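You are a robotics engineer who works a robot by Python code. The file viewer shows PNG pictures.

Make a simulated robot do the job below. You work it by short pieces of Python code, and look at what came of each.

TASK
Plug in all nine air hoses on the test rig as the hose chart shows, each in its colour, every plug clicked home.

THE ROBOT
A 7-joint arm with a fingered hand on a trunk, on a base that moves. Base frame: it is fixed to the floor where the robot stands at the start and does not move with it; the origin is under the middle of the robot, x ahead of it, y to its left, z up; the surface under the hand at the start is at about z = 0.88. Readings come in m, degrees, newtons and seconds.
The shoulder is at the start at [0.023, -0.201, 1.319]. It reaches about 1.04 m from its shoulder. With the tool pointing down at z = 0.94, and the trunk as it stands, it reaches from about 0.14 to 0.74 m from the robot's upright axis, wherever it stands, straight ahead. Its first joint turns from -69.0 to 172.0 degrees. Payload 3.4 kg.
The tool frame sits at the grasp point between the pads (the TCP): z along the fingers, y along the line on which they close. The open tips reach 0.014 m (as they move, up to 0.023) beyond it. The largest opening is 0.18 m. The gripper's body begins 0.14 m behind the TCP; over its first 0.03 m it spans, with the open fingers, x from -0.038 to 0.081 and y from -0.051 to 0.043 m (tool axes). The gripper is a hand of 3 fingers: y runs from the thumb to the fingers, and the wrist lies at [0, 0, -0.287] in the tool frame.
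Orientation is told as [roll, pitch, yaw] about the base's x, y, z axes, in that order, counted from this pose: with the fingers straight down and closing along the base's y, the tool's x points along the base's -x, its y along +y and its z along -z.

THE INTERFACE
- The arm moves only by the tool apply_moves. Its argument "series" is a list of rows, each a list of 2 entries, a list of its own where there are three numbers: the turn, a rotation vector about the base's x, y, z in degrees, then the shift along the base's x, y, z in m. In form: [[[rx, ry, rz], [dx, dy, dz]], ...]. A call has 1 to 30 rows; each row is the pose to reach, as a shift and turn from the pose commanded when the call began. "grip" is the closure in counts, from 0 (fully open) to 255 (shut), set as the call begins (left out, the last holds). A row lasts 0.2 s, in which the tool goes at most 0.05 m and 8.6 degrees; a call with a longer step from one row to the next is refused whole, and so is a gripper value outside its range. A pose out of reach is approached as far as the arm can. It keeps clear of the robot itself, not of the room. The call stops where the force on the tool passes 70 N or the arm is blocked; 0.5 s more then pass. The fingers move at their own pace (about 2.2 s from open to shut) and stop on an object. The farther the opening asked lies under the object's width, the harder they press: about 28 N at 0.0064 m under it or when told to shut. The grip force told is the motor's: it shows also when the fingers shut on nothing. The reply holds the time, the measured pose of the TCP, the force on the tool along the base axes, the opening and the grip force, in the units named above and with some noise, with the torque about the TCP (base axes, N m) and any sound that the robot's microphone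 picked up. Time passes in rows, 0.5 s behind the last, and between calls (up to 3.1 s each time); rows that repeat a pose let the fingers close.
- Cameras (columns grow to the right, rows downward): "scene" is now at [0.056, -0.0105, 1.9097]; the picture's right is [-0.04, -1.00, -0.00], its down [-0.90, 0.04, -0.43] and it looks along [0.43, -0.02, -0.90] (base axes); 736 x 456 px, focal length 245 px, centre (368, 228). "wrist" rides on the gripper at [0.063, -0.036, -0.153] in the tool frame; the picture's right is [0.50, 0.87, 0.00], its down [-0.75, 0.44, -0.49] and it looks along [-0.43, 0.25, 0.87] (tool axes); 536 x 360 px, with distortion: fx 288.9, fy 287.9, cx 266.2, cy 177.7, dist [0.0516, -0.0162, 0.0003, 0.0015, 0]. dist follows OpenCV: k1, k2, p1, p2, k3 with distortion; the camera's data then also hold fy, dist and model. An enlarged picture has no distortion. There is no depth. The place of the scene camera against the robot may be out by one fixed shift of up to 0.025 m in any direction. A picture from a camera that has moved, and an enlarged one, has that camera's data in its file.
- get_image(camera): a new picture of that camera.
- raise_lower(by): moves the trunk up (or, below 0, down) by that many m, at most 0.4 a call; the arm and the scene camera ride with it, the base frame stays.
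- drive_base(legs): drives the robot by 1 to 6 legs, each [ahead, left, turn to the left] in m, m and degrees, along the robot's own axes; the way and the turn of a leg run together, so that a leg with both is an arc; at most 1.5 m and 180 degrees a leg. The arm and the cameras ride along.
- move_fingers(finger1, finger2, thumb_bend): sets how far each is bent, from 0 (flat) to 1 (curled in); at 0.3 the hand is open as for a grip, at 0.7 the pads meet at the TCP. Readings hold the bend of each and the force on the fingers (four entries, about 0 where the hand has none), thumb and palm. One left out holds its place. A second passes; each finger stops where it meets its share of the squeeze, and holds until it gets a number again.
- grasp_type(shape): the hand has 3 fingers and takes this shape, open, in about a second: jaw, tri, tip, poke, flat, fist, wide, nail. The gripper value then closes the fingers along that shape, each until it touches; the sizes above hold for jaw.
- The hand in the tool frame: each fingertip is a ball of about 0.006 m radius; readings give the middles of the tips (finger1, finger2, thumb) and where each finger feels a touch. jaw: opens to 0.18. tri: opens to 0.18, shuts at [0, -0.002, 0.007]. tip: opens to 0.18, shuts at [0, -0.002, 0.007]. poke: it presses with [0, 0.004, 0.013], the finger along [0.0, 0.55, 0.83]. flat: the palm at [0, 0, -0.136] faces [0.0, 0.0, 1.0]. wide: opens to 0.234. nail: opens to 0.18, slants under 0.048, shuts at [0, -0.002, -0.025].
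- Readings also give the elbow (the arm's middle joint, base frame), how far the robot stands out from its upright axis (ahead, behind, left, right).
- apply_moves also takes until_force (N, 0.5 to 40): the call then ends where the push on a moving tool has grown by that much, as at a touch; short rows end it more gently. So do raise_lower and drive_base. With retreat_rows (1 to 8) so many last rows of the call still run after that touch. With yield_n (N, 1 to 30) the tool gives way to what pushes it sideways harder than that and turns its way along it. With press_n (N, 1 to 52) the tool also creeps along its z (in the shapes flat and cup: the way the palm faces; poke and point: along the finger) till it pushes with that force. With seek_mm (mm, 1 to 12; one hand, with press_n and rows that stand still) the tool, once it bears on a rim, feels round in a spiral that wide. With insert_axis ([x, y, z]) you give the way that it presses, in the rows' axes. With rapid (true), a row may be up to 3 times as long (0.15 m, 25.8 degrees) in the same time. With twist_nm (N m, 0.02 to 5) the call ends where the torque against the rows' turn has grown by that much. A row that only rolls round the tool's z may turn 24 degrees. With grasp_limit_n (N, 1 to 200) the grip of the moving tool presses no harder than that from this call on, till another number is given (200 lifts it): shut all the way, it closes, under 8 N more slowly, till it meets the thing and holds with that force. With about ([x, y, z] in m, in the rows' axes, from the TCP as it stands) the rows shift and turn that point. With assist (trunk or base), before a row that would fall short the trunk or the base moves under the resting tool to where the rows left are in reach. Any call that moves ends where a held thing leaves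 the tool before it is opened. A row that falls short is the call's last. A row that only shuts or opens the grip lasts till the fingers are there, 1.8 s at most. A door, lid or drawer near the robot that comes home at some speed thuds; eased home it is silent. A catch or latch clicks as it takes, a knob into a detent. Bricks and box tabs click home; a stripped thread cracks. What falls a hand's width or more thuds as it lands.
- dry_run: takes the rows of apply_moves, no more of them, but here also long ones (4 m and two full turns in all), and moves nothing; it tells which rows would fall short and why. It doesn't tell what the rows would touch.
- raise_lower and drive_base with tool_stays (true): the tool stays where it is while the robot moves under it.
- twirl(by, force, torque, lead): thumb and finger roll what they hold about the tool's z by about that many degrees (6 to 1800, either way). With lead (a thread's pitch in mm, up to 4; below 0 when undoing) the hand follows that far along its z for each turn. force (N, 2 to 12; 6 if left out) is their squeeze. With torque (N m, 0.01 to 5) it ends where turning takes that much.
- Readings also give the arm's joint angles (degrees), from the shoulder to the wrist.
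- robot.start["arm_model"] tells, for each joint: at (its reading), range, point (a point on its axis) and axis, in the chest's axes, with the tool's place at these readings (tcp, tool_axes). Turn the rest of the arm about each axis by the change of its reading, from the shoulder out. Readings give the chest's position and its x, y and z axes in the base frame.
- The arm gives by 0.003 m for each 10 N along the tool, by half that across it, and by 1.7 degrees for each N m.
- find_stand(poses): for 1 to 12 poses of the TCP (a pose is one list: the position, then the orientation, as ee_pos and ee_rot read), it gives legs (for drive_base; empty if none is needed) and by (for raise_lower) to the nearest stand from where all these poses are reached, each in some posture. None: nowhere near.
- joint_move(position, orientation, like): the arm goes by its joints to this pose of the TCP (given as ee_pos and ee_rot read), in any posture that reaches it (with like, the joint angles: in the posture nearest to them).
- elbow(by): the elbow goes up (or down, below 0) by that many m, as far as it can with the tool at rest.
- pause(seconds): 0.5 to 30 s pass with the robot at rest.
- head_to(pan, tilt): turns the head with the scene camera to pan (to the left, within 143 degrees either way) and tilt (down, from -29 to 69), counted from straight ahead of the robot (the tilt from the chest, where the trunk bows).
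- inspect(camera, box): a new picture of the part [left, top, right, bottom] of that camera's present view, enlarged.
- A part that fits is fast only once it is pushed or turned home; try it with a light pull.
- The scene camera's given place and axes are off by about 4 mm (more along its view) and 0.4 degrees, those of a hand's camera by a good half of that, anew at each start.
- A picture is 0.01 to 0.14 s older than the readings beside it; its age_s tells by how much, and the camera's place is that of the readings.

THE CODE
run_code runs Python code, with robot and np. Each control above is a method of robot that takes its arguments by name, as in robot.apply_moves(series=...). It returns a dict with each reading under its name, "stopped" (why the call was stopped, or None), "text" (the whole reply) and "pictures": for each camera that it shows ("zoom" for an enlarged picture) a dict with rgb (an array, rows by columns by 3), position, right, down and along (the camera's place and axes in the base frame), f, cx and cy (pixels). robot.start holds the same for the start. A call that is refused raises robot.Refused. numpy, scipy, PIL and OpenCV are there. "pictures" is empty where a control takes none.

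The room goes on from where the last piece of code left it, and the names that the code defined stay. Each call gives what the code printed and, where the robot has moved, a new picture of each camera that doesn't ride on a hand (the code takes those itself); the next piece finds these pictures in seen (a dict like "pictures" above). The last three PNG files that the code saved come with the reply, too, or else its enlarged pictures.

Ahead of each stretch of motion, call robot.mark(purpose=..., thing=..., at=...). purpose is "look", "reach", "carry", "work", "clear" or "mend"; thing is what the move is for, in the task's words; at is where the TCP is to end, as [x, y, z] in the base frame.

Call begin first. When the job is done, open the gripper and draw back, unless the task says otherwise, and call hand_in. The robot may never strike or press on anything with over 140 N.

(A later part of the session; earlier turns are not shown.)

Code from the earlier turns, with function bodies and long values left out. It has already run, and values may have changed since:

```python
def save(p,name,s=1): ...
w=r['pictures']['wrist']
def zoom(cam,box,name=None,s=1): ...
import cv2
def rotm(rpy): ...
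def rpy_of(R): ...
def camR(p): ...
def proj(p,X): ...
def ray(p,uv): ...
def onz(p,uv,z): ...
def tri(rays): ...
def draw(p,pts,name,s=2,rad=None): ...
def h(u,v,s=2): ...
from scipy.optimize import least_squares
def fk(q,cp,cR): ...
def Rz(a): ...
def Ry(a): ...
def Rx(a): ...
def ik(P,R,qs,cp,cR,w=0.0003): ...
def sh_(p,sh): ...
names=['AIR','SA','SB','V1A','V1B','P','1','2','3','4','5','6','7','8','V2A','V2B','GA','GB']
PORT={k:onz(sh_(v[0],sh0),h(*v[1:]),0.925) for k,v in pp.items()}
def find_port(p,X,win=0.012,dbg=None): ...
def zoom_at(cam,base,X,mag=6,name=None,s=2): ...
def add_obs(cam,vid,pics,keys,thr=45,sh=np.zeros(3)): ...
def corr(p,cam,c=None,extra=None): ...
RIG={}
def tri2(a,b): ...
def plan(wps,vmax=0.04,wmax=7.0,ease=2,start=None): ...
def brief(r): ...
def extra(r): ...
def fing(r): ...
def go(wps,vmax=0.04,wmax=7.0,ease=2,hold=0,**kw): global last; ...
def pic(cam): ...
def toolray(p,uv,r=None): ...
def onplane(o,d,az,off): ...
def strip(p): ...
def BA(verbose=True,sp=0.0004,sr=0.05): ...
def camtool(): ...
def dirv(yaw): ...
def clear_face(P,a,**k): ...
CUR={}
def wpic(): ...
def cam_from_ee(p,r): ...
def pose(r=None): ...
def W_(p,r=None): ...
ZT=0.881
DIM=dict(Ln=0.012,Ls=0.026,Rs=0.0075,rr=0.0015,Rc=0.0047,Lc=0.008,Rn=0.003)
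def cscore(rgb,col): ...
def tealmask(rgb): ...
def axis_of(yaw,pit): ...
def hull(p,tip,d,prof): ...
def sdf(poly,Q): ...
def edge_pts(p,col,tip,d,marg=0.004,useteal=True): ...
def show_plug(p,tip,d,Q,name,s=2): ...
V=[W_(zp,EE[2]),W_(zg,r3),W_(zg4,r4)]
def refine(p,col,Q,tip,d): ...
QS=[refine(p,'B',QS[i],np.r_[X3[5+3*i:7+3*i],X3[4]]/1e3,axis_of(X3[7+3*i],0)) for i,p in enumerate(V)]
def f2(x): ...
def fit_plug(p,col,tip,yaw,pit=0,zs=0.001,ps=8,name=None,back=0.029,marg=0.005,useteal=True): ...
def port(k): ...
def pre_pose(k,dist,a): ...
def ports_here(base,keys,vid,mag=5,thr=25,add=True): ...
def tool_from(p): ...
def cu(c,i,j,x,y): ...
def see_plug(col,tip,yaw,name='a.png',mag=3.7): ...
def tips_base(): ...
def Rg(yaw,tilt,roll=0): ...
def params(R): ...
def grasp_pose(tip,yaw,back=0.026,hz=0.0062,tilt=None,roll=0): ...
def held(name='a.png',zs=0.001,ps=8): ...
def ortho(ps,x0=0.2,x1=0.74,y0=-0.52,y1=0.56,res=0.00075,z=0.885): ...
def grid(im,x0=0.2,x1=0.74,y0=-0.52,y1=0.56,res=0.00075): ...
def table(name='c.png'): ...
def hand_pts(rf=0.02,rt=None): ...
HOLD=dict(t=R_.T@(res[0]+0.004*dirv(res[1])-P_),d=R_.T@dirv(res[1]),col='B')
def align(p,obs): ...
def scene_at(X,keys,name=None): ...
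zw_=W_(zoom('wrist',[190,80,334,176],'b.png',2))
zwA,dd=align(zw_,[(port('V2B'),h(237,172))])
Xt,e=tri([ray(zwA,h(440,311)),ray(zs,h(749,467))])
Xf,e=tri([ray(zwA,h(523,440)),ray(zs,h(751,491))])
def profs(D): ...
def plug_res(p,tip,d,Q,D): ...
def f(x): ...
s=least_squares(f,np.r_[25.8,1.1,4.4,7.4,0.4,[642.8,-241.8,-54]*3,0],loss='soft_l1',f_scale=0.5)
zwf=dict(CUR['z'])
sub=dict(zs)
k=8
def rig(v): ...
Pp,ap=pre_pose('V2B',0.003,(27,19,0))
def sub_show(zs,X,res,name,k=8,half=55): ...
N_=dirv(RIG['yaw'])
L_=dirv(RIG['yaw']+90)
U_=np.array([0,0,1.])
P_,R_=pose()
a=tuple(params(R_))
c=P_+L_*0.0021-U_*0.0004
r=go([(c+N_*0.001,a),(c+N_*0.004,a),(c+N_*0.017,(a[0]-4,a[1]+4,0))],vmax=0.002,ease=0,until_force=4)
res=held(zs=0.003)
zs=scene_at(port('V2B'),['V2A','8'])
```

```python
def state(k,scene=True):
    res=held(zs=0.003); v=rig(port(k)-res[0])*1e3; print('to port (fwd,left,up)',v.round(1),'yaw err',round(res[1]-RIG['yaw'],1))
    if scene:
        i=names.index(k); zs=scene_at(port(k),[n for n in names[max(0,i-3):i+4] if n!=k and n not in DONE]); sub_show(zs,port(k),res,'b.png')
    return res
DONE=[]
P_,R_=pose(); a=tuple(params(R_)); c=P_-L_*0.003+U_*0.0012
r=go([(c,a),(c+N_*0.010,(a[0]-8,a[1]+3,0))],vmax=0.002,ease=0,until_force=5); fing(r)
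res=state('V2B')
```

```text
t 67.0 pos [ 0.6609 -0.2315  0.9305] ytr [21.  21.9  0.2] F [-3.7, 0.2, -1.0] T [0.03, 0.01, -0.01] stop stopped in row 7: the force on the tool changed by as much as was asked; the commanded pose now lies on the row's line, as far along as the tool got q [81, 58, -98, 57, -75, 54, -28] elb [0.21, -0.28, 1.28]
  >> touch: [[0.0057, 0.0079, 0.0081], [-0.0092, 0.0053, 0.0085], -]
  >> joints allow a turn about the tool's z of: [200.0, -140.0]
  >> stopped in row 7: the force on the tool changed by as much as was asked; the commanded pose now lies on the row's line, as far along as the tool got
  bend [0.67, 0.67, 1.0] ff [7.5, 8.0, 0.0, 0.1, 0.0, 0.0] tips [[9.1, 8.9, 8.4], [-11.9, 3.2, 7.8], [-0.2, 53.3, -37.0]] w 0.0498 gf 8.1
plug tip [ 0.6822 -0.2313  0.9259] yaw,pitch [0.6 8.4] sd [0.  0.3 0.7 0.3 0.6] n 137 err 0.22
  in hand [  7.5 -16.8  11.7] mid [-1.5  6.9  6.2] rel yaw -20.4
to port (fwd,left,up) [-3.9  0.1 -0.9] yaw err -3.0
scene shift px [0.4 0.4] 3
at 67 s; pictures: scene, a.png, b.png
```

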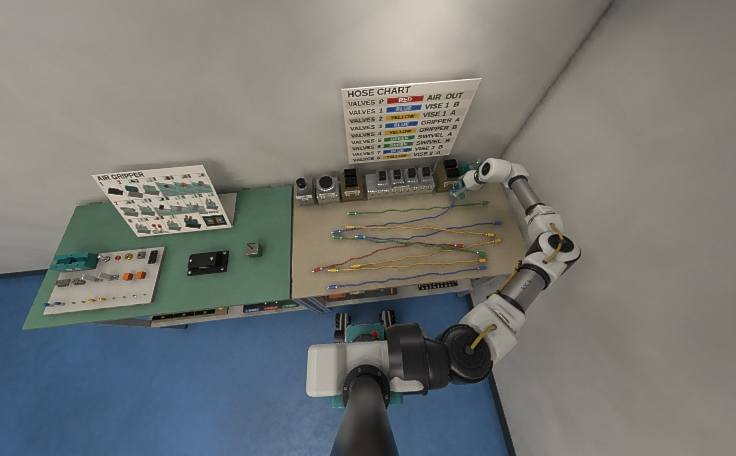

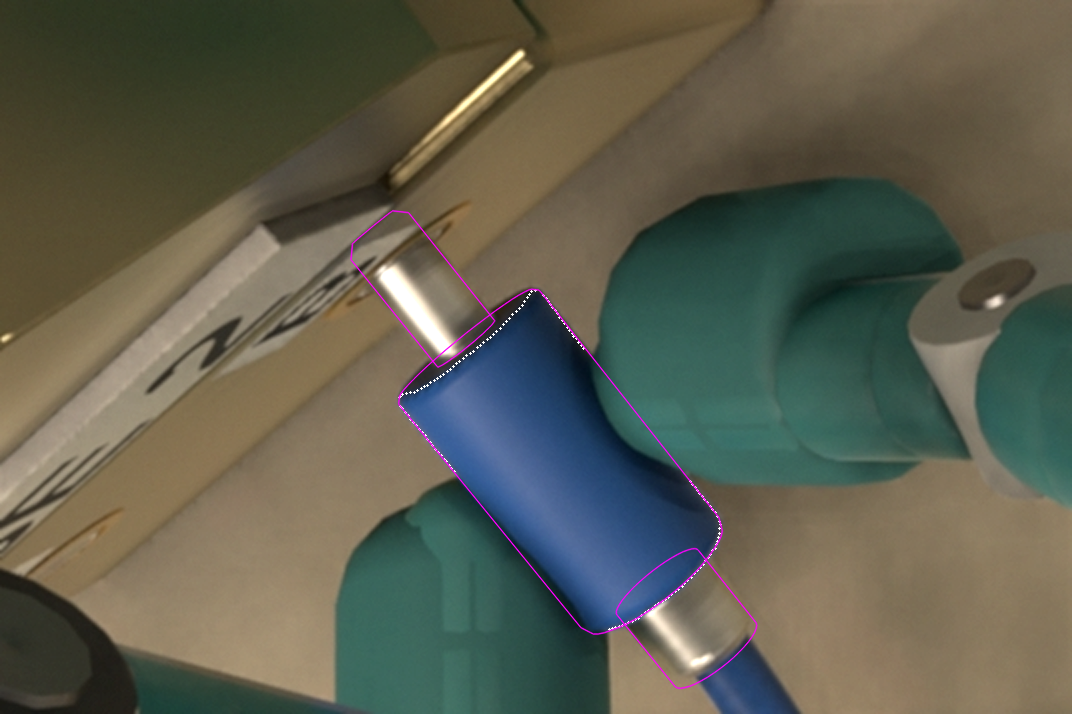

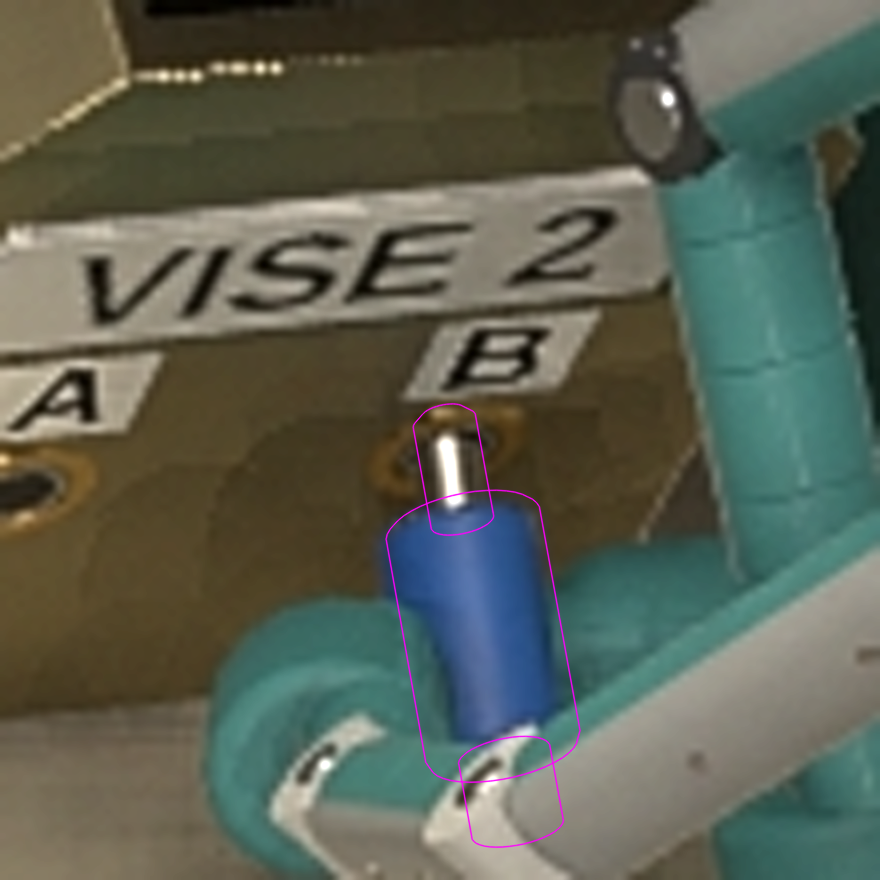

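```python
P_,R_=pose(); a=tuple(params(R_)); c=P_-L_*0.001+U_*0.0042
r=go([(c+N_*0.0005,a),(c+N_*0.012+U_*0.001,(a[0]-8,a[1]+2,0))],vmax=0.002,ease=0,until_force=8); fing(r)
res=state('V2B')
```

```text
t 69.3 pos [ 0.6685 -0.2303  0.9355] ytr [13.4 23.3 -0.1] F [-8.6, 1.1, -0.4] T [0.01, 0.12, 0.04] stop None q [82, 59, -99, 59, -79, 52, -16] elb [0.21, -0.29, 1.29]
  >> touch: [[0.0058, 0.0098, 0.0083], [-0.0092, 0.0081, 0.0077], -]
  >> joints allow a turn about the tool's z of: [190.0, -150.0]
  bend [0.67, 0.66, 1.0] ff [7.8, 8.5, 0.0, 0.1, 0.1, 0.1] tips [[9.2, 10.6, 8.2], [-12.6, 7.4, 7.9], [-0.2, 53.3, -37.0]] w 0.0484 gf 8.4
plug tip [ 0.685  -0.2298  0.9269] yaw,pitch [0.4 2.1] sd [0.  0.2 0.4 0.3 0.6] n 128 err 0.15
  in hand [  3.3 -11.5  14.3] mid [-2.5 12.2  5.1] rel yaw -13.0
to port (fwd,left,up) [-6.8 -1.2 -1.9] yaw err -3.1
scene shift px [0.3 0.3] 3
at 70 s; pictures: scene, a.png, b.png
```

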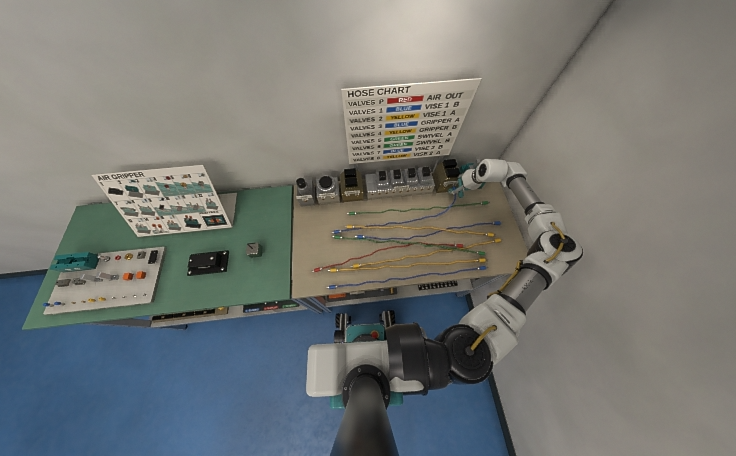

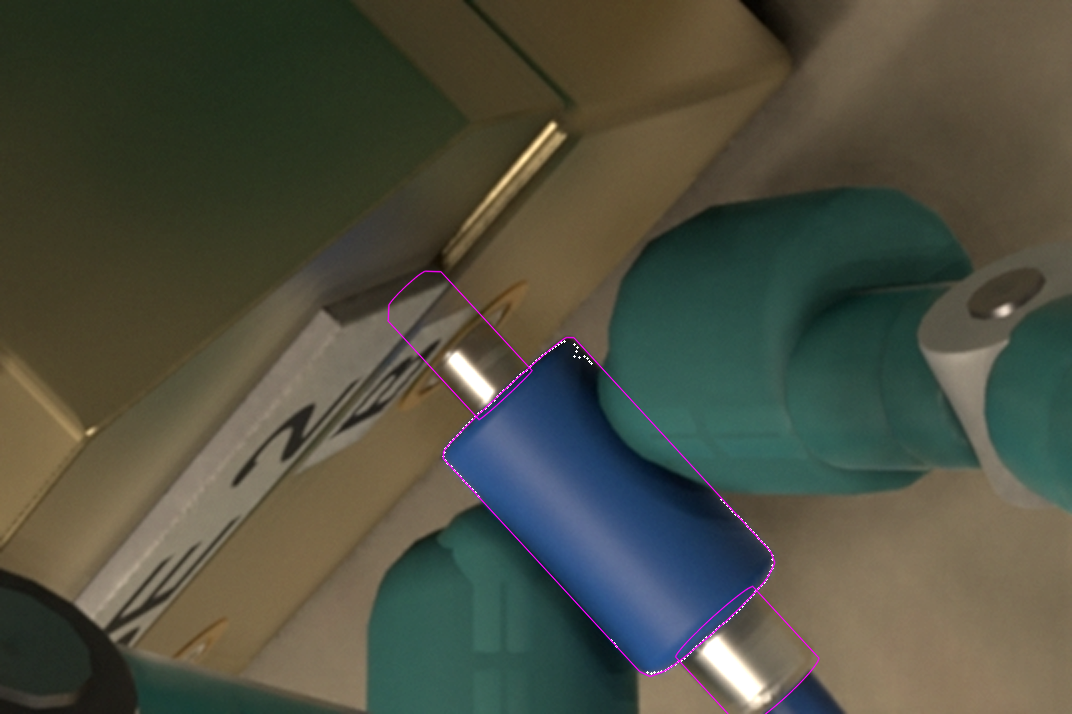

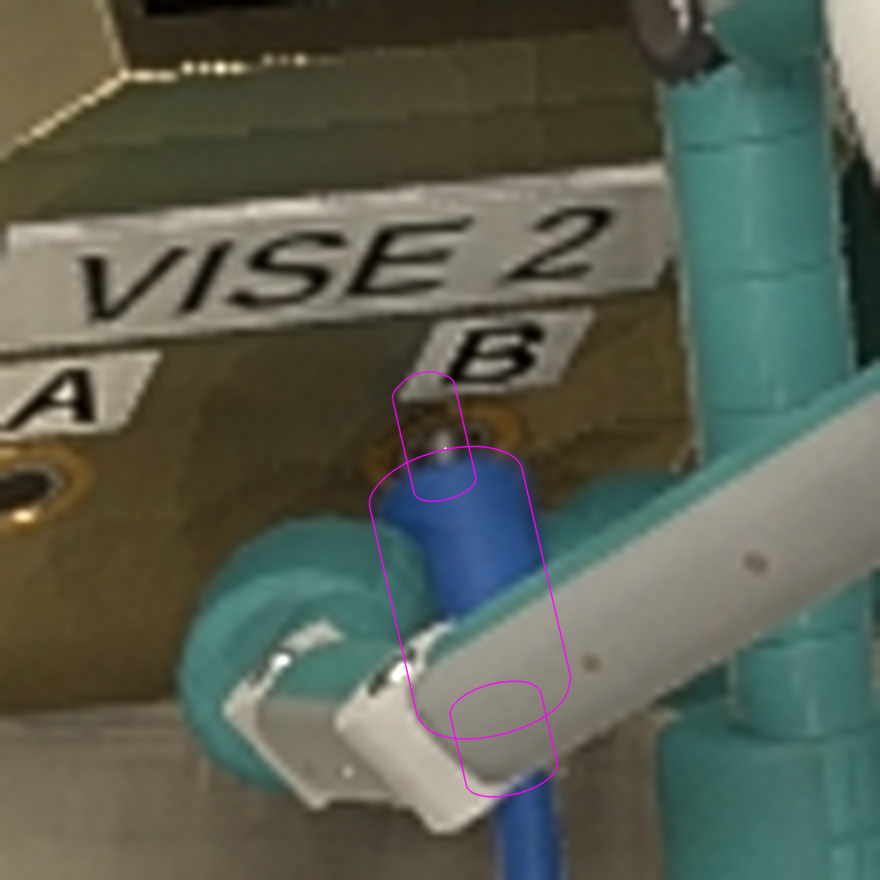

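```python
last=robot.move_fingers(finger1=0.73,finger2=0.73); brief(last); fing(last); extra(last)
res=state('V2B',scene=False)
```

```text
t 70.4 pos [ 0.6687 -0.2317  0.9351] ytr [13.4 23.4 -0.2] F [-8.0, 0.6, -1.4] T [0.0, 0.07, -0.01] stop None q [83, 59, -99, 59, -80, 52, -16] elb [0.21, -0.29, 1.29]
  bend [0.68, 0.67, 1.0] ff [8.3, 8.6, 0.0, 0.0, 0.1, 0.0] tips [[9.8, 7.5, 8.3], [-12.6, 3.8, 7.9], [-0.2, 53.3, -37.0]] w 0.0511 gf 8.8
  >> mean force: [-8.02, 0.12, -0.64]
  >> touch: [[0.0061, 0.0062, 0.0077], [-0.009, 0.0042, 0.0061], -]
plug tip [ 0.6847 -0.231   0.9266] yaw,pitch [ 0.1 -0.4] sd [0.1 0.2 0.4 0.3 0.6] n 128 err 0.21
  in hand [  3.  -11.1  14. ] mid [-2.9 12.1  3.8] rel yaw -13.3
to port (fwd,left,up) [-6.4  0.  -1.6] yaw err -3.5
at 70 s; pictures: scene, a.png
```

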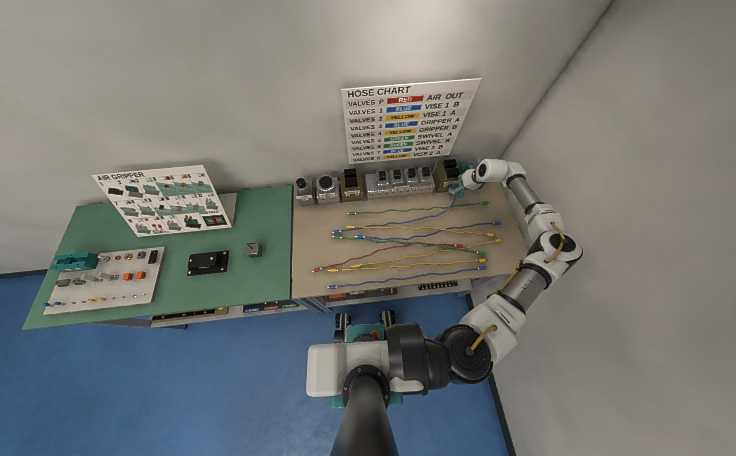

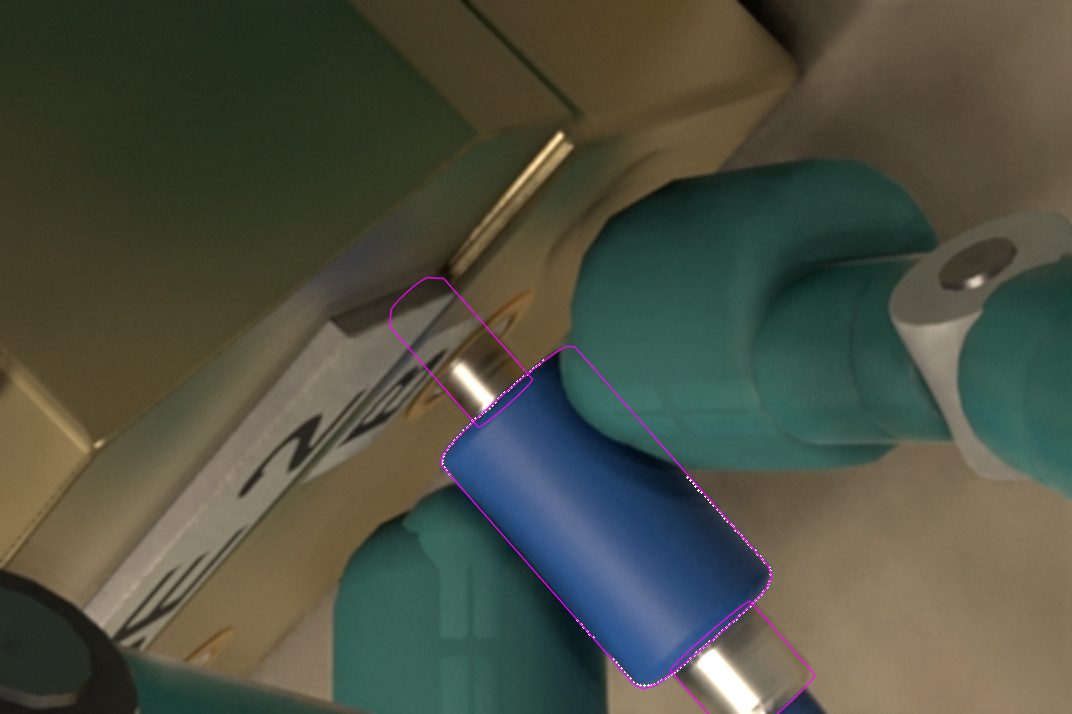

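```python
P_,R_=pose(); a=tuple(params(R_))
r=go([(P_-N_*0.0075-U_*0.0015,a)],vmax=0.003,ease=0,hold=2); fing(r)
res=state('V2B',scene=False)
```

```text
t 71.5 pos [ 0.666  -0.2314  0.9351] ytr [13.3 23.7 -0.2] F [-0.9, 1.4, -2.0] T [0.02, 0.02, -0.03] stop None q [82, 60, -99, 61, -80, 51, -15] elb [0.21, -0.29, 1.29]
  >> mean force: [-1.93, 0.94, -1.78]
  >> touch: [[0.0069, 0.0035, 0.0075], [-0.0077, 0.0019, 0.0067], -]
  >> joints allow a turn about the tool's z of: [190.0, -150.0]
  bend [0.68, 0.68, 1.0] ff [7.8, 8.7, 0.1, 0.0, 0.0, 0.0] tips [[11.5, 3.7, 8.1], [-11.0, 1.1, 7.7], [-0.2, 53.3, -37.0]] w 0.053 gf 8.2
plug tip [ 0.6855 -0.2312  0.9278] yaw,pitch [-0.1 -0.1] sd [0.  0.2 0.3 0.3 0.6] n 131 err 0.18
  in hand [  4.3 -14.5  14.4] mid [-1.7  8.7  4.1] rel yaw -13.4
to port (fwd,left,up) [-7.2  0.2 -2.8] yaw err -3.6
at 72 s; pictures: scene, a.png
```

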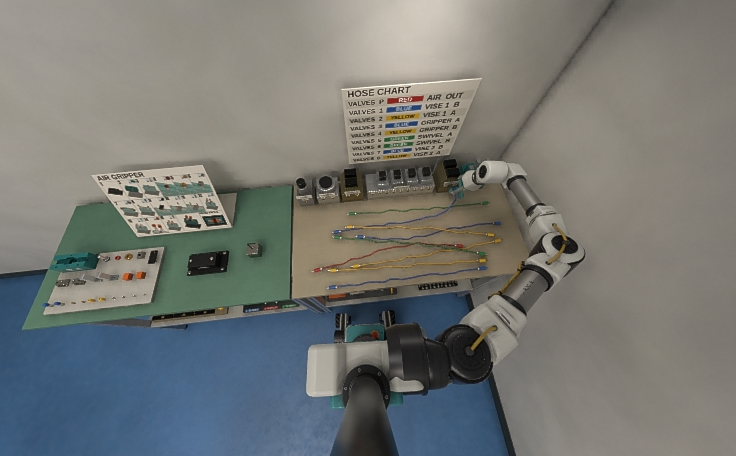

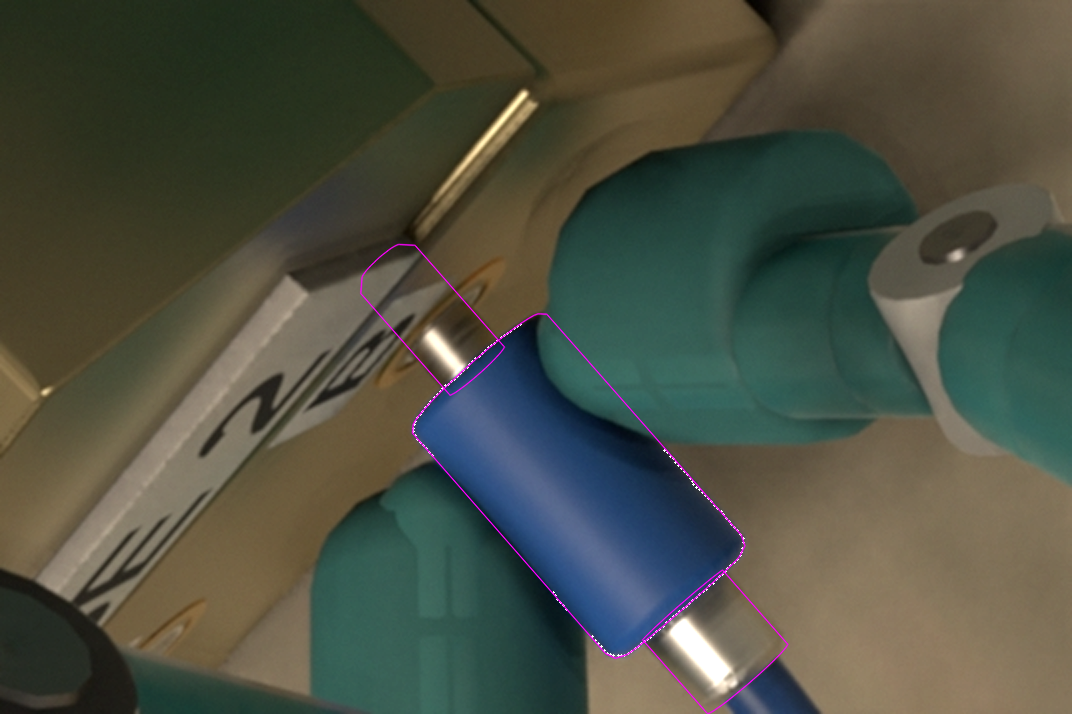

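```python
last=robot.move_fingers(finger1=0.645,finger2=0.645); brief(last); fing(last); extra(last)
res=state('V2B',scene=False)
```

```text
t 72.5 pos [ 0.6655 -0.2323  0.9353] ytr [13.2 23.8 -0.2] F [-0.4, -0.8, -0.4] T [0.04, -0.02, 0.0] stop None q [82, 60, -99, 61, -80, 51, -15] elb [0.21, -0.29, 1.29]
  bend [0.64, 0.64, 1.0] ff [0.1, 0.0, 0.0, 0.1, 0.2, 0.1] tips [[18.0, 9.8, 7.5], [-18.5, 10.1, 7.4], [-0.2, 53.3, -37.0]] w 0.0507 gf 0.1
  >> mean force: [-0.75, 0.45, -0.29]
plug tip [ 0.6847 -0.2313  0.9269] yaw,pitch [-0.3  0.5] sd [0.1 0.2 0.4 0.3 0.7] n 207 err 0.25
  in hand [  3.4 -13.9  15.3] mid [-2.7  9.3  5.3] rel yaw -13.5
to port (fwd,left,up) [-6.4  0.3 -1.9] yaw err -3.9
at 73 s; pictures: scene, a.png
```

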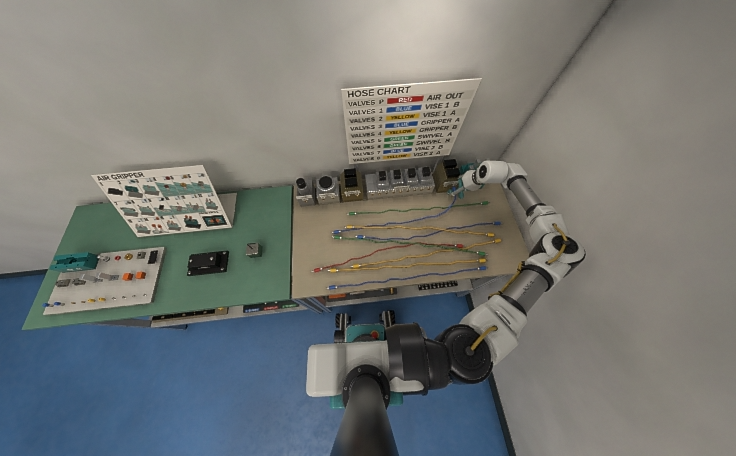

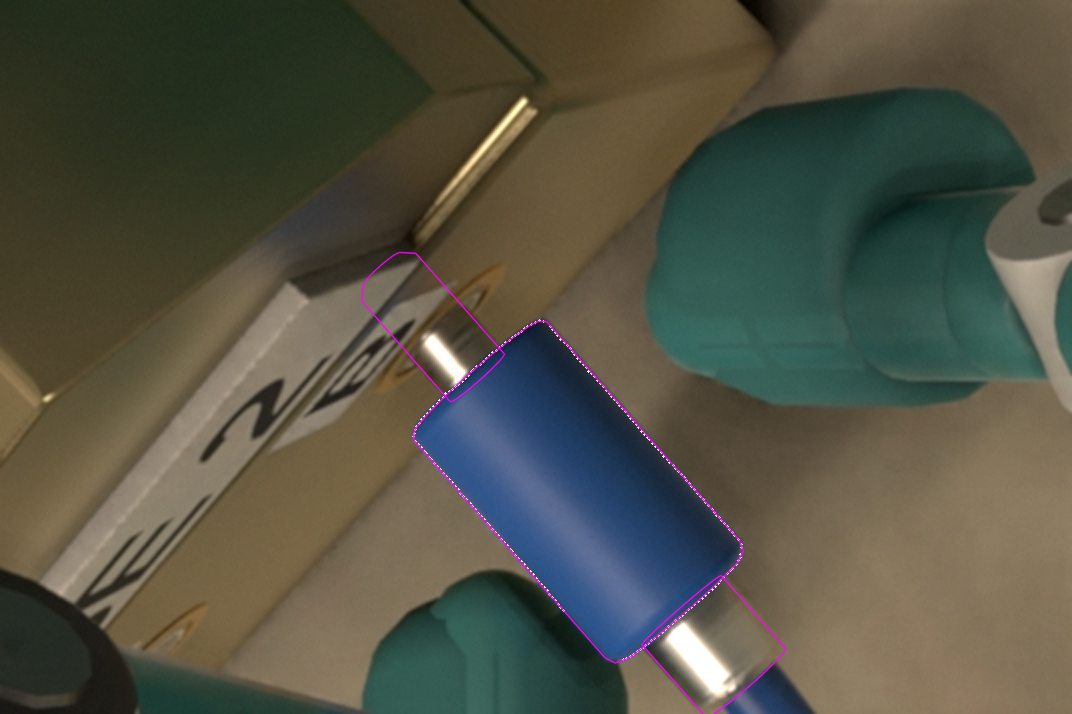

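```python
ZP=0.9262
def collar_pose(tip,yaw,pit=0,back=0.0445,tilt=22):
    R=Rg(yaw,tilt,0); return np.array(tip)-back*axis_of(yaw,pit)-R@np.array([0,0.0045,0.0075]),(yaw,tilt,0)
C,a=collar_pose(res[0],res[1]+1.5); print(C)
r=go([(C,a)],vmax=0.008,wmax=5,ease=1)
last=robot.move_fingers(finger1=0.69,finger2=0.69); brief(last); fing(last); extra(last)
P_,R_=pose(); HOLD['t']=R_.T@(res[0]-P_); HOLD['d']=R_.T@axis_of(*res[1:])
def held(name='a.png',zs=0.001,ps=8):
    P_,R_=pose(); d=R_@HOLD['d']; t=P_+R_@HOLD['t']
    base=W_(dict(w,rgb=w['rgb'])); z=zoom_at('wrist',base,t-0.02*d,3.7); CUR['z']=W_(z)
    t,y,pt=fit_plug(CUR['z'],HOLD['col'],t,np.degrees(np.arctan2(d[1],d[0])),np.degrees(np.arcsin(d[2])),zs=zs,ps=ps,name=name,back=0.026)
    HOLD['t']=R_.T@(t-P_); HOLD['d']=R_.T@axis_of(y,pt); print('  in hand',(HOLD['t']*1e3).round(1),'mid',((HOLD['t']-0.026*HOLD['d'])*1e3).round(1),'rel yaw',round(y-params(R_)[0],1)); return t,y,pt
res=state('V2B',scene=False)
```

```text
[ 0.64157704 -0.2321984   0.93558917]
t 73.8 pos [ 0.6412 -0.2315  0.9335] ytr [ 1.1 22.   0.2] F [0.6, 0.6, -0.7] T [0.01, -0.02, -0.02] stop None q [86, 62, -102, 68, -89, 52, 6] elb [0.19, -0.3, 1.3]
  >> joints allow a turn about the tool's z of: [160.0, -170.0]
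t 75.1 pos [ 0.6402 -0.231   0.9347] ytr [ 1.  21.9  0.2] F [-2.5, 0.1, -0.7] T [-0.02, 0.04, 0.02] stop None q [86, 62, -102, 68, -89, 52, 6] elb [0.19, -0.3, 1.3]
  bend [0.69, 0.69, 1.0] ff [3.9, 4.9, 0.0, 0.0, 0.0, 0.1] tips [[8.7, 3.6, 7.2], [-8.4, 4.9, 6.1], [-0.2, 53.3, -37.0]] w 0.0527 gf 4.4
  >> mean force: [-1.46, 0.25, 0.05]
  >> touch: [[0.0038, 0.0024, 0.0087], [-0.0059, 0.0023, 0.0091], -]
plug tip [ 0.6855 -0.2307  0.9279] yaw,pitch [0.7 0.1] sd [0.1 0.1 0.3 0.3 0.6] n 236 err 0.16
  in hand [  0.5 -39.5  23.2] mid [  0.4 -15.4  13.5] rel yaw -0.3
to port (fwd,left,up) [-7.2 -0.3 -1.7] yaw err -2.9
at 75 s; pictures: scene, a.png
```

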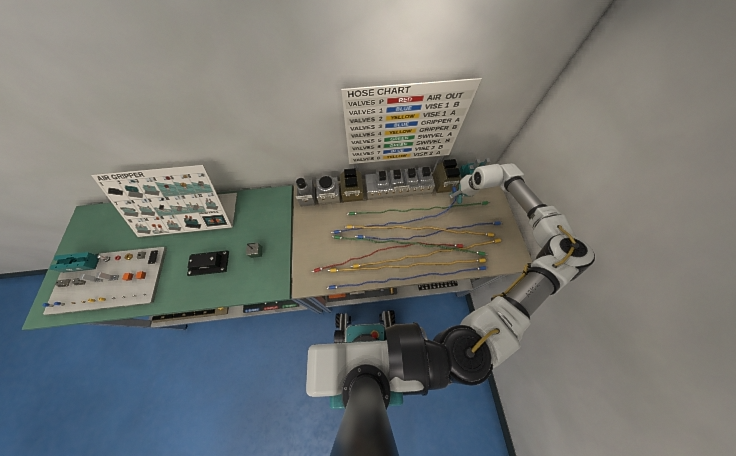

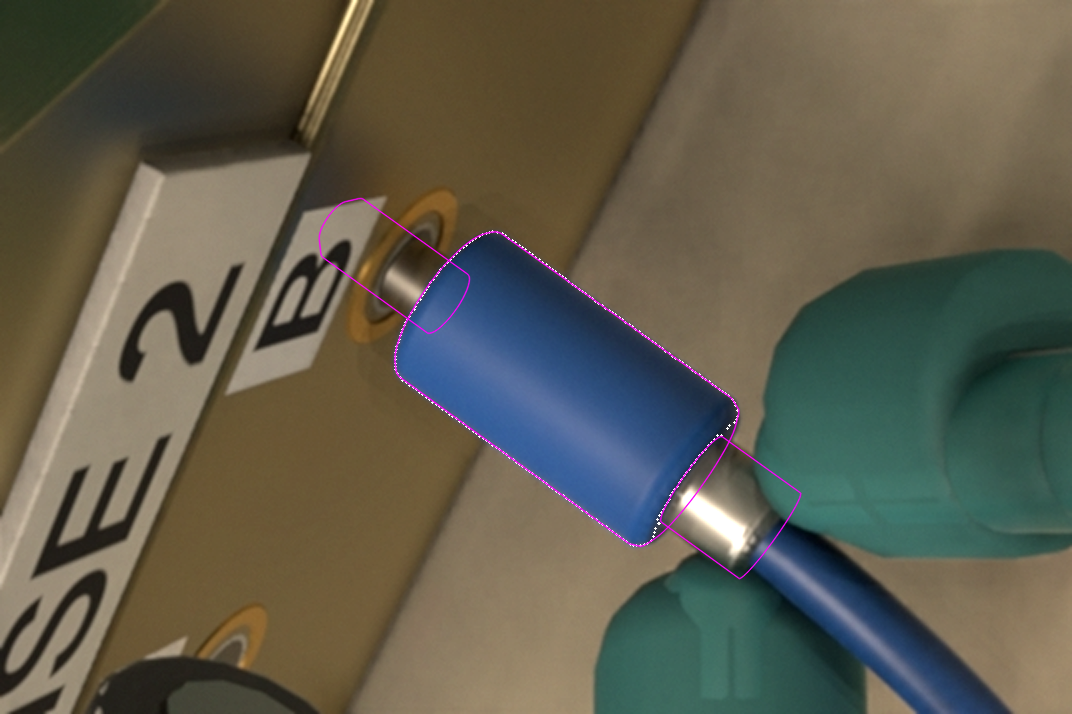

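```python
P_,R_=pose(); a=tuple(params(R_))
r=go([(P_+N_*0.026+U_*0.003-L_*0.0005,a)],vmax=0.003,ease=0,until_force=16); fing(r)
res=state('V2B',scene=False)
```

```text
t 77.7 pos [ 0.652  -0.2328  0.9339] ytr [ 1.2 20.7  0.1] F [-15.9, -0.3, -1.7] T [0.0, 0.14, -0.01] stop stopped in row 9: the force on the tool changed by as much as was asked; the commanded pose now lies on the row's line, as far along as the tool got q [85, 59, -101, 64, -87, 54, 4] elb [0.21, -0.29, 1.3]
  >> touch: [[0.0055, 0.0005, 0.0081], [-0.0081, 0.0007, 0.0092], -]
  >> joints allow a turn about the tool's z of: [170.0, -170.0]
  >> heard: snap
  >> stopped in row 9: the force on the tool changed by as much as was asked; the commanded pose now lies on the row's line, as far along as the tool got
  bend [0.69, 0.68, 1.0] ff [7.9, 9.3, 0.0, 0.0, 0.0, 0.0] tips [[8.2, 1.6, 6.8], [-10.5, 2.5, 8.0], [-0.2, 53.3, -37.0]] w 0.0538 gf 8.3
plug tip [ 0.6913 -0.2291  0.9261] yaw,pitch [ 3.6 -0.8] sd [0.1 0.1 0.3 0.4 0.9] n 188 err 0.31
  in hand [ -2.9 -34.   21.2] mid [-1.8 -9.9 11.7] rel yaw 2.4
to port (fwd,left,up) [-13.1  -1.5   0.1] yaw err 0.1
at 78 s; pictures: scene, a.png
```

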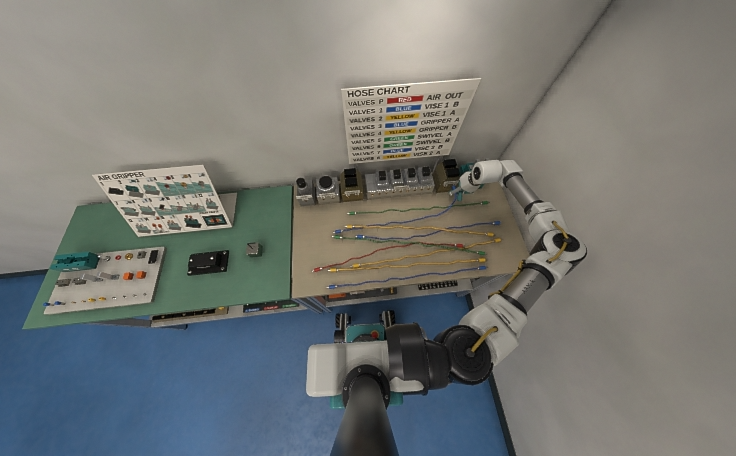

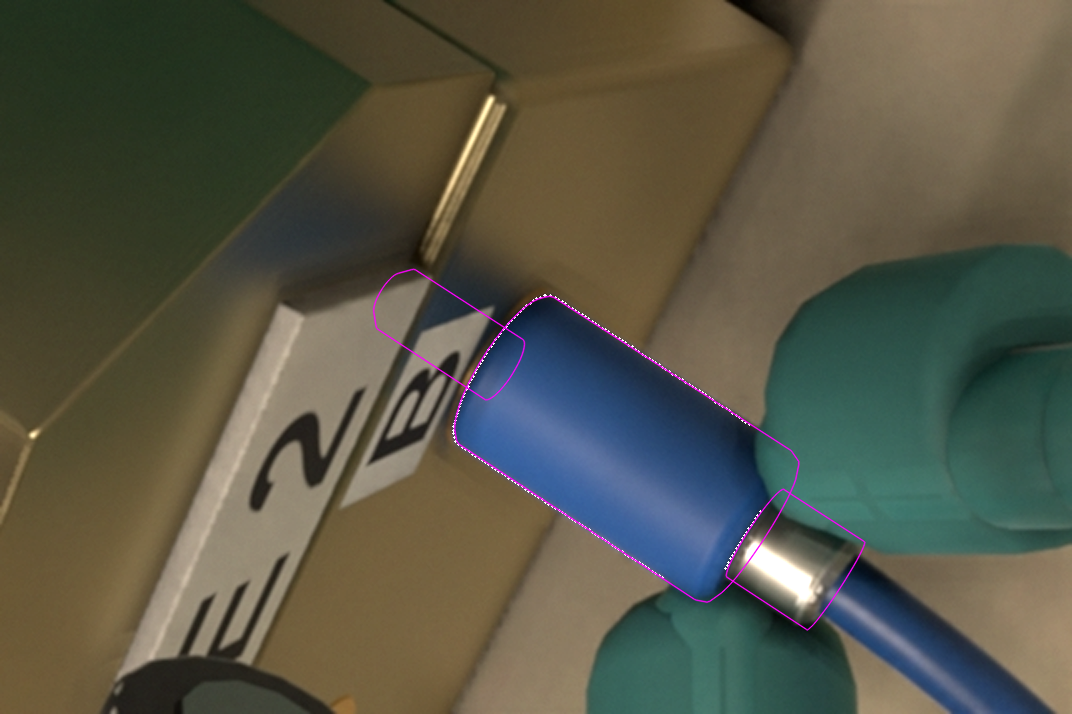

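```python
P_,R_=pose(); a=(1,22,0); tipW=res[0]
r=go([(P_-N_*0.020-U_*0.002,tuple(params(R_)))],vmax=0.006,ease=0,hold=2); fing(r)
P_,R_=pose(); HOLD['t']=R_.T@(res[0]-P_)
res=state('V2B',scene=False)
im=table('c.png')
```

```text
t 79.4 pos [ 0.6401 -0.2334  0.9364] ytr [ 1.2 22.4  0.1] F [-0.7, -0.2, 0.5] T [-0.01, 0.01, -0.04] stop stopped in row 6: the held thing left the tool; the commanded pose is now the measured one q [86, 63, -101, 69, -90, 52, 7] elb [0.19, -0.3, 1.3]
  >> mean force: [2.36, 0.07, 1.92]
  >> joints allow a turn about the tool's z of: [160.0, -170.0]
  >> stopped in row 6: the held thing left the tool; the commanded pose is now the measured one
  bend [0.68, 0.69, 1.0] ff [0.1, 0.0, 0.1, 0.1, 0.0, 0.0] tips [[8.0, 5.6, 7.9], [-8.1, 5.3, 6.9], [-0.2, 53.3, -37.0]] w 0.0512 gf 0.0
plug tip [ 0.6913 -0.232   0.9273] yaw,pitch [2.3 3. ] sd [0.1 0.1 0.3 0.3 0.7] n 234 err 0.2
  in hand [ -0.3 -43.9  27.9] mid [  0.2 -19.4  19.3] rel yaw 1.1
to port (fwd,left,up) [-12.9   1.4  -1.1] yaw err -1.3
at 79 s; pictures: scene, a.png, c.png
```

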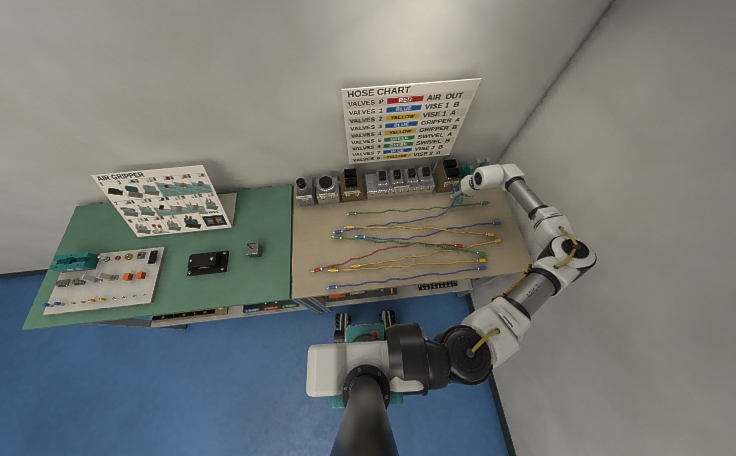

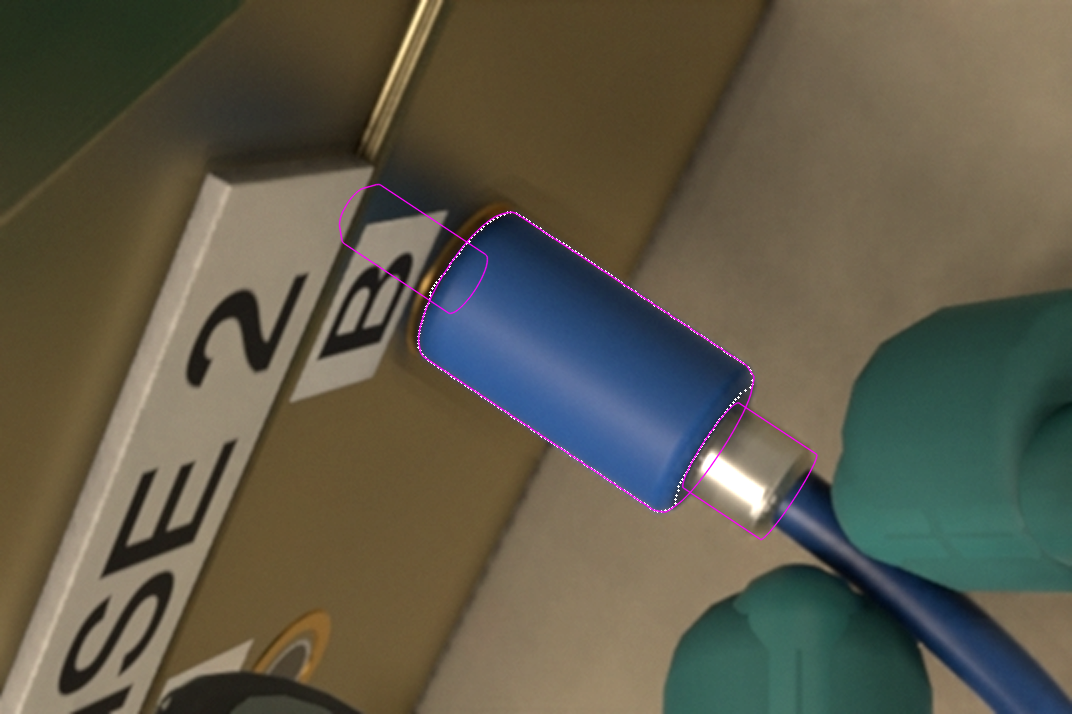

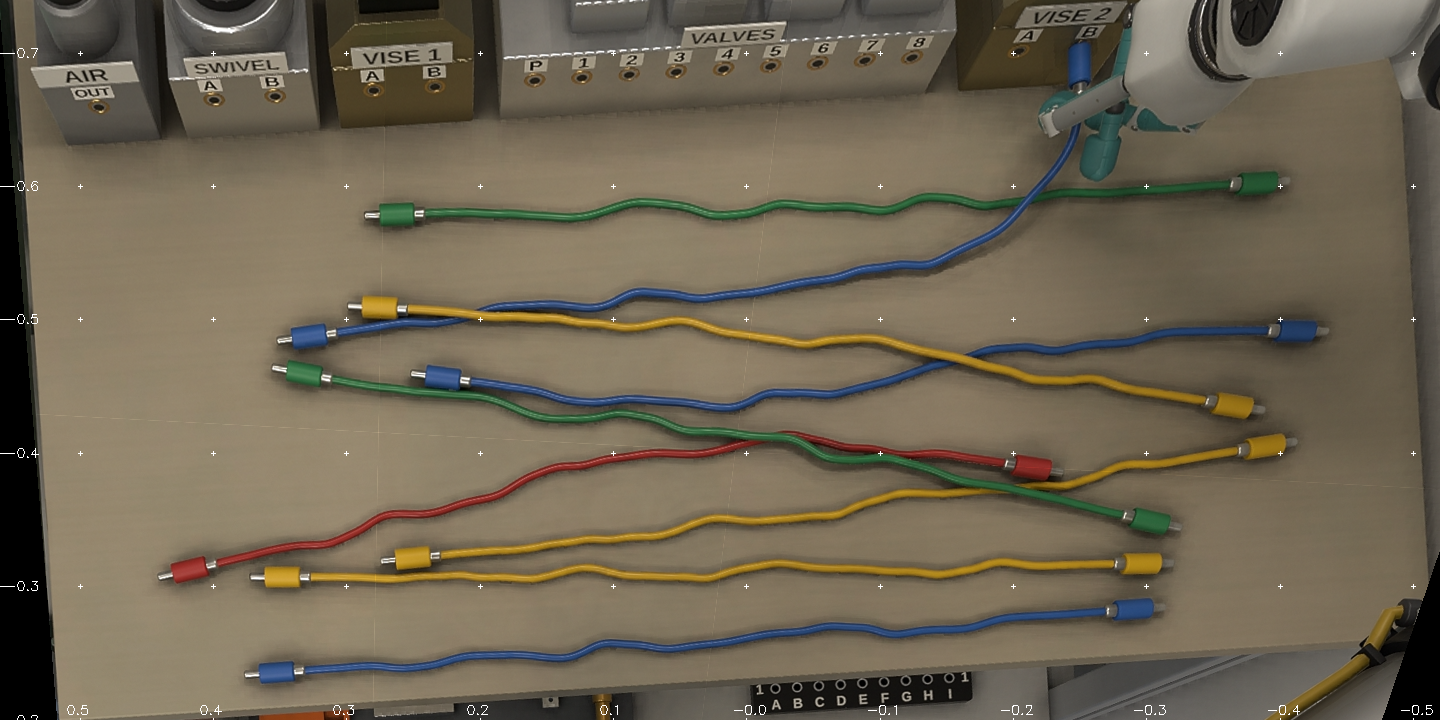

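```python
DONE=['V2B']; TILT=25
def find_scene(col,mid,yaw,name=None):
    sc=corr(pic('scene'),'scene'); X=np.r_[mid[:2],ZT+0.0074]; z=corr(zoom_at('scene',sc,X,6),'scene')
    u,v=proj(z,X)[0].astype(int); half=50;k=4; u0,v0=max(u-half,0),max(v-half,0); sub=dict(z); sub['rgb']=cv2.resize(z['rgb'][v0:v0+2*half,u0:u0+2*half],None,fx=k,fy=k,interpolation=cv2.INTER_CUBIC); sub['f']=z['f']*k; sub['cx']=(z['cx']-u0+.5)*k-.5; sub['cy']=(z['cy']-v0+.5)*k-.5
    return fit_plug(sub,col,X+0.025*dirv(yaw),yaw,pit=0,zs=0.0001,ps=0.2,name=name,marg=0.005,useteal=False)
def ox(u,v): return np.array([0.74-v*0.00075,0.56-u*0.00075])
def min_face(Qs,rf=0.02):
    d0=PORT['4']@N_; out=[]
    for q_ in Qs:
        R=Rg(*q_[3:]); c=[d0-X@N_-rad for X,rad in ((q_[:3]+R@x,rad) for x,rad in hand_pts(rf).values()) if X[2]-rad<1.03]
        out.append(min(c) if c else 1)
    return round(min(out)*1e3)
def check(wps,**k):
    rows,Qs=plan(wps,**k); print(len(rows),'rows; face room',min_face(Qs),'mm;',robot.dry_run(series=rows)['text'].split('fingertips')[0])
pl=find_scene('G',ox(397,214),90,'a.png')
G,a=grasp_pose(pl[0],pl[1],back=0.023); clear_face(G,a)
P_,R_=pose()
wps=[(P_+[-0.006,0,0.03],(1,22,0)),(np.array([0.56,-0.02,1.0]),(40,24,0)),(G+[-0.01,-0.01,0.05],(85,25,0)),(G+[0,0,0.02],a)]
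check(wps)
```

```text
plug tip [0.5763 0.2872 0.8884] yaw,pitch [92.2  0.1] sd [0.1 0.  0.1 0.3 0.2] n 285 err 0.64
f1tip [0.595 0.262 0.886] clear 46.8
f1dip [0.618 0.239 0.907] clear 24.8
f1pip [0.63  0.212 0.95 ] clear 11.8
f2tip [0.56  0.261 0.886] clear 81.4
f2dip [0.539 0.236 0.907] clear 103.6
f2pip [0.528 0.208 0.95 ] clear 113.9
thpip [0.577 0.268 0.972] clear 61.4
thtip [0.579 0.204 0.908] clear 65.5
cam [0.641 0.235 1.057] clear -16.7
18 rows; face room 12 mm; every row is in reach
at 79 s; pictures: scene, a.png
```

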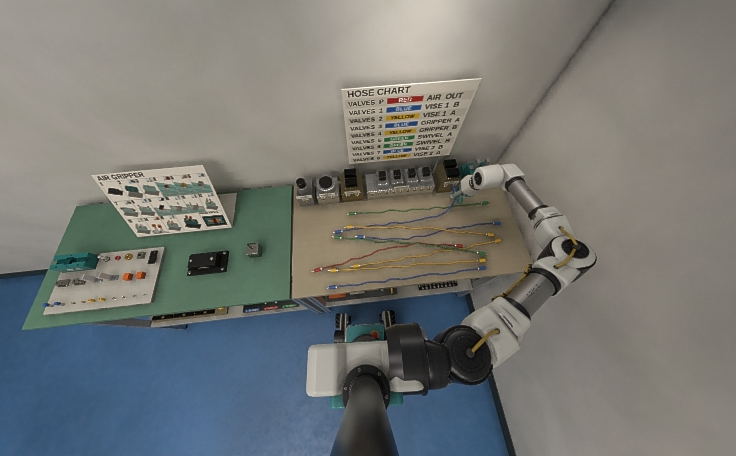

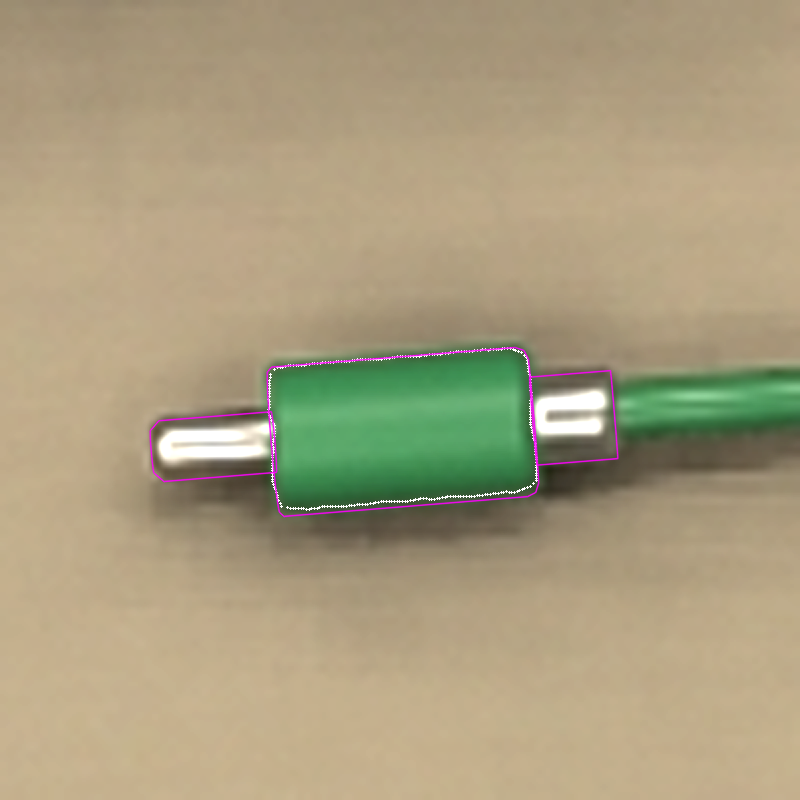

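```python
robot.mark(purpose='clear',thing='blue hose plug in VISE 2 B',at=(P_+[-0.006,0,0.03]).round(3).tolist())
last=robot.move_fingers(finger1=0.645,finger2=0.645)
robot.mark(purpose='reach',thing='green hose, left plug',at=G.round(3).tolist())
r=go(wps,hold=1); fing(r)
res=see_plug('G',pl[0],pl[1])
```

```text
t 85.7 pos [0.5777 0.2673 0.9167] ytr [91.9 25.1 -0.3] F [0.4, 0.8, 0.1] T [0.01, 0.02, -0.03] stop None q [78, 25, -95, 67, -76, 61, -57] elb [0.34, -0.11, 1.24]
  >> joints allow a turn about the tool's z of: [250.0, -110.0]
  bend [0.64, 0.64, 1.0] ff [0.0, 0.0, 0.1, 0.0, 0.0, 0.1] tips [[17.9, 9.9, 7.7], [-16.9, 9.8, 7.1], [-0.2, 53.3, -37.0]] w 0.05 gf 0.2
plug tip [0.5779 0.2862 0.8885] yaw,pitch [92.3 -0.6] sd [0.1 0.1 0.3 0.2 0.5] n 193 err 0.13
at 86 s; pictures: scene, a.png
```

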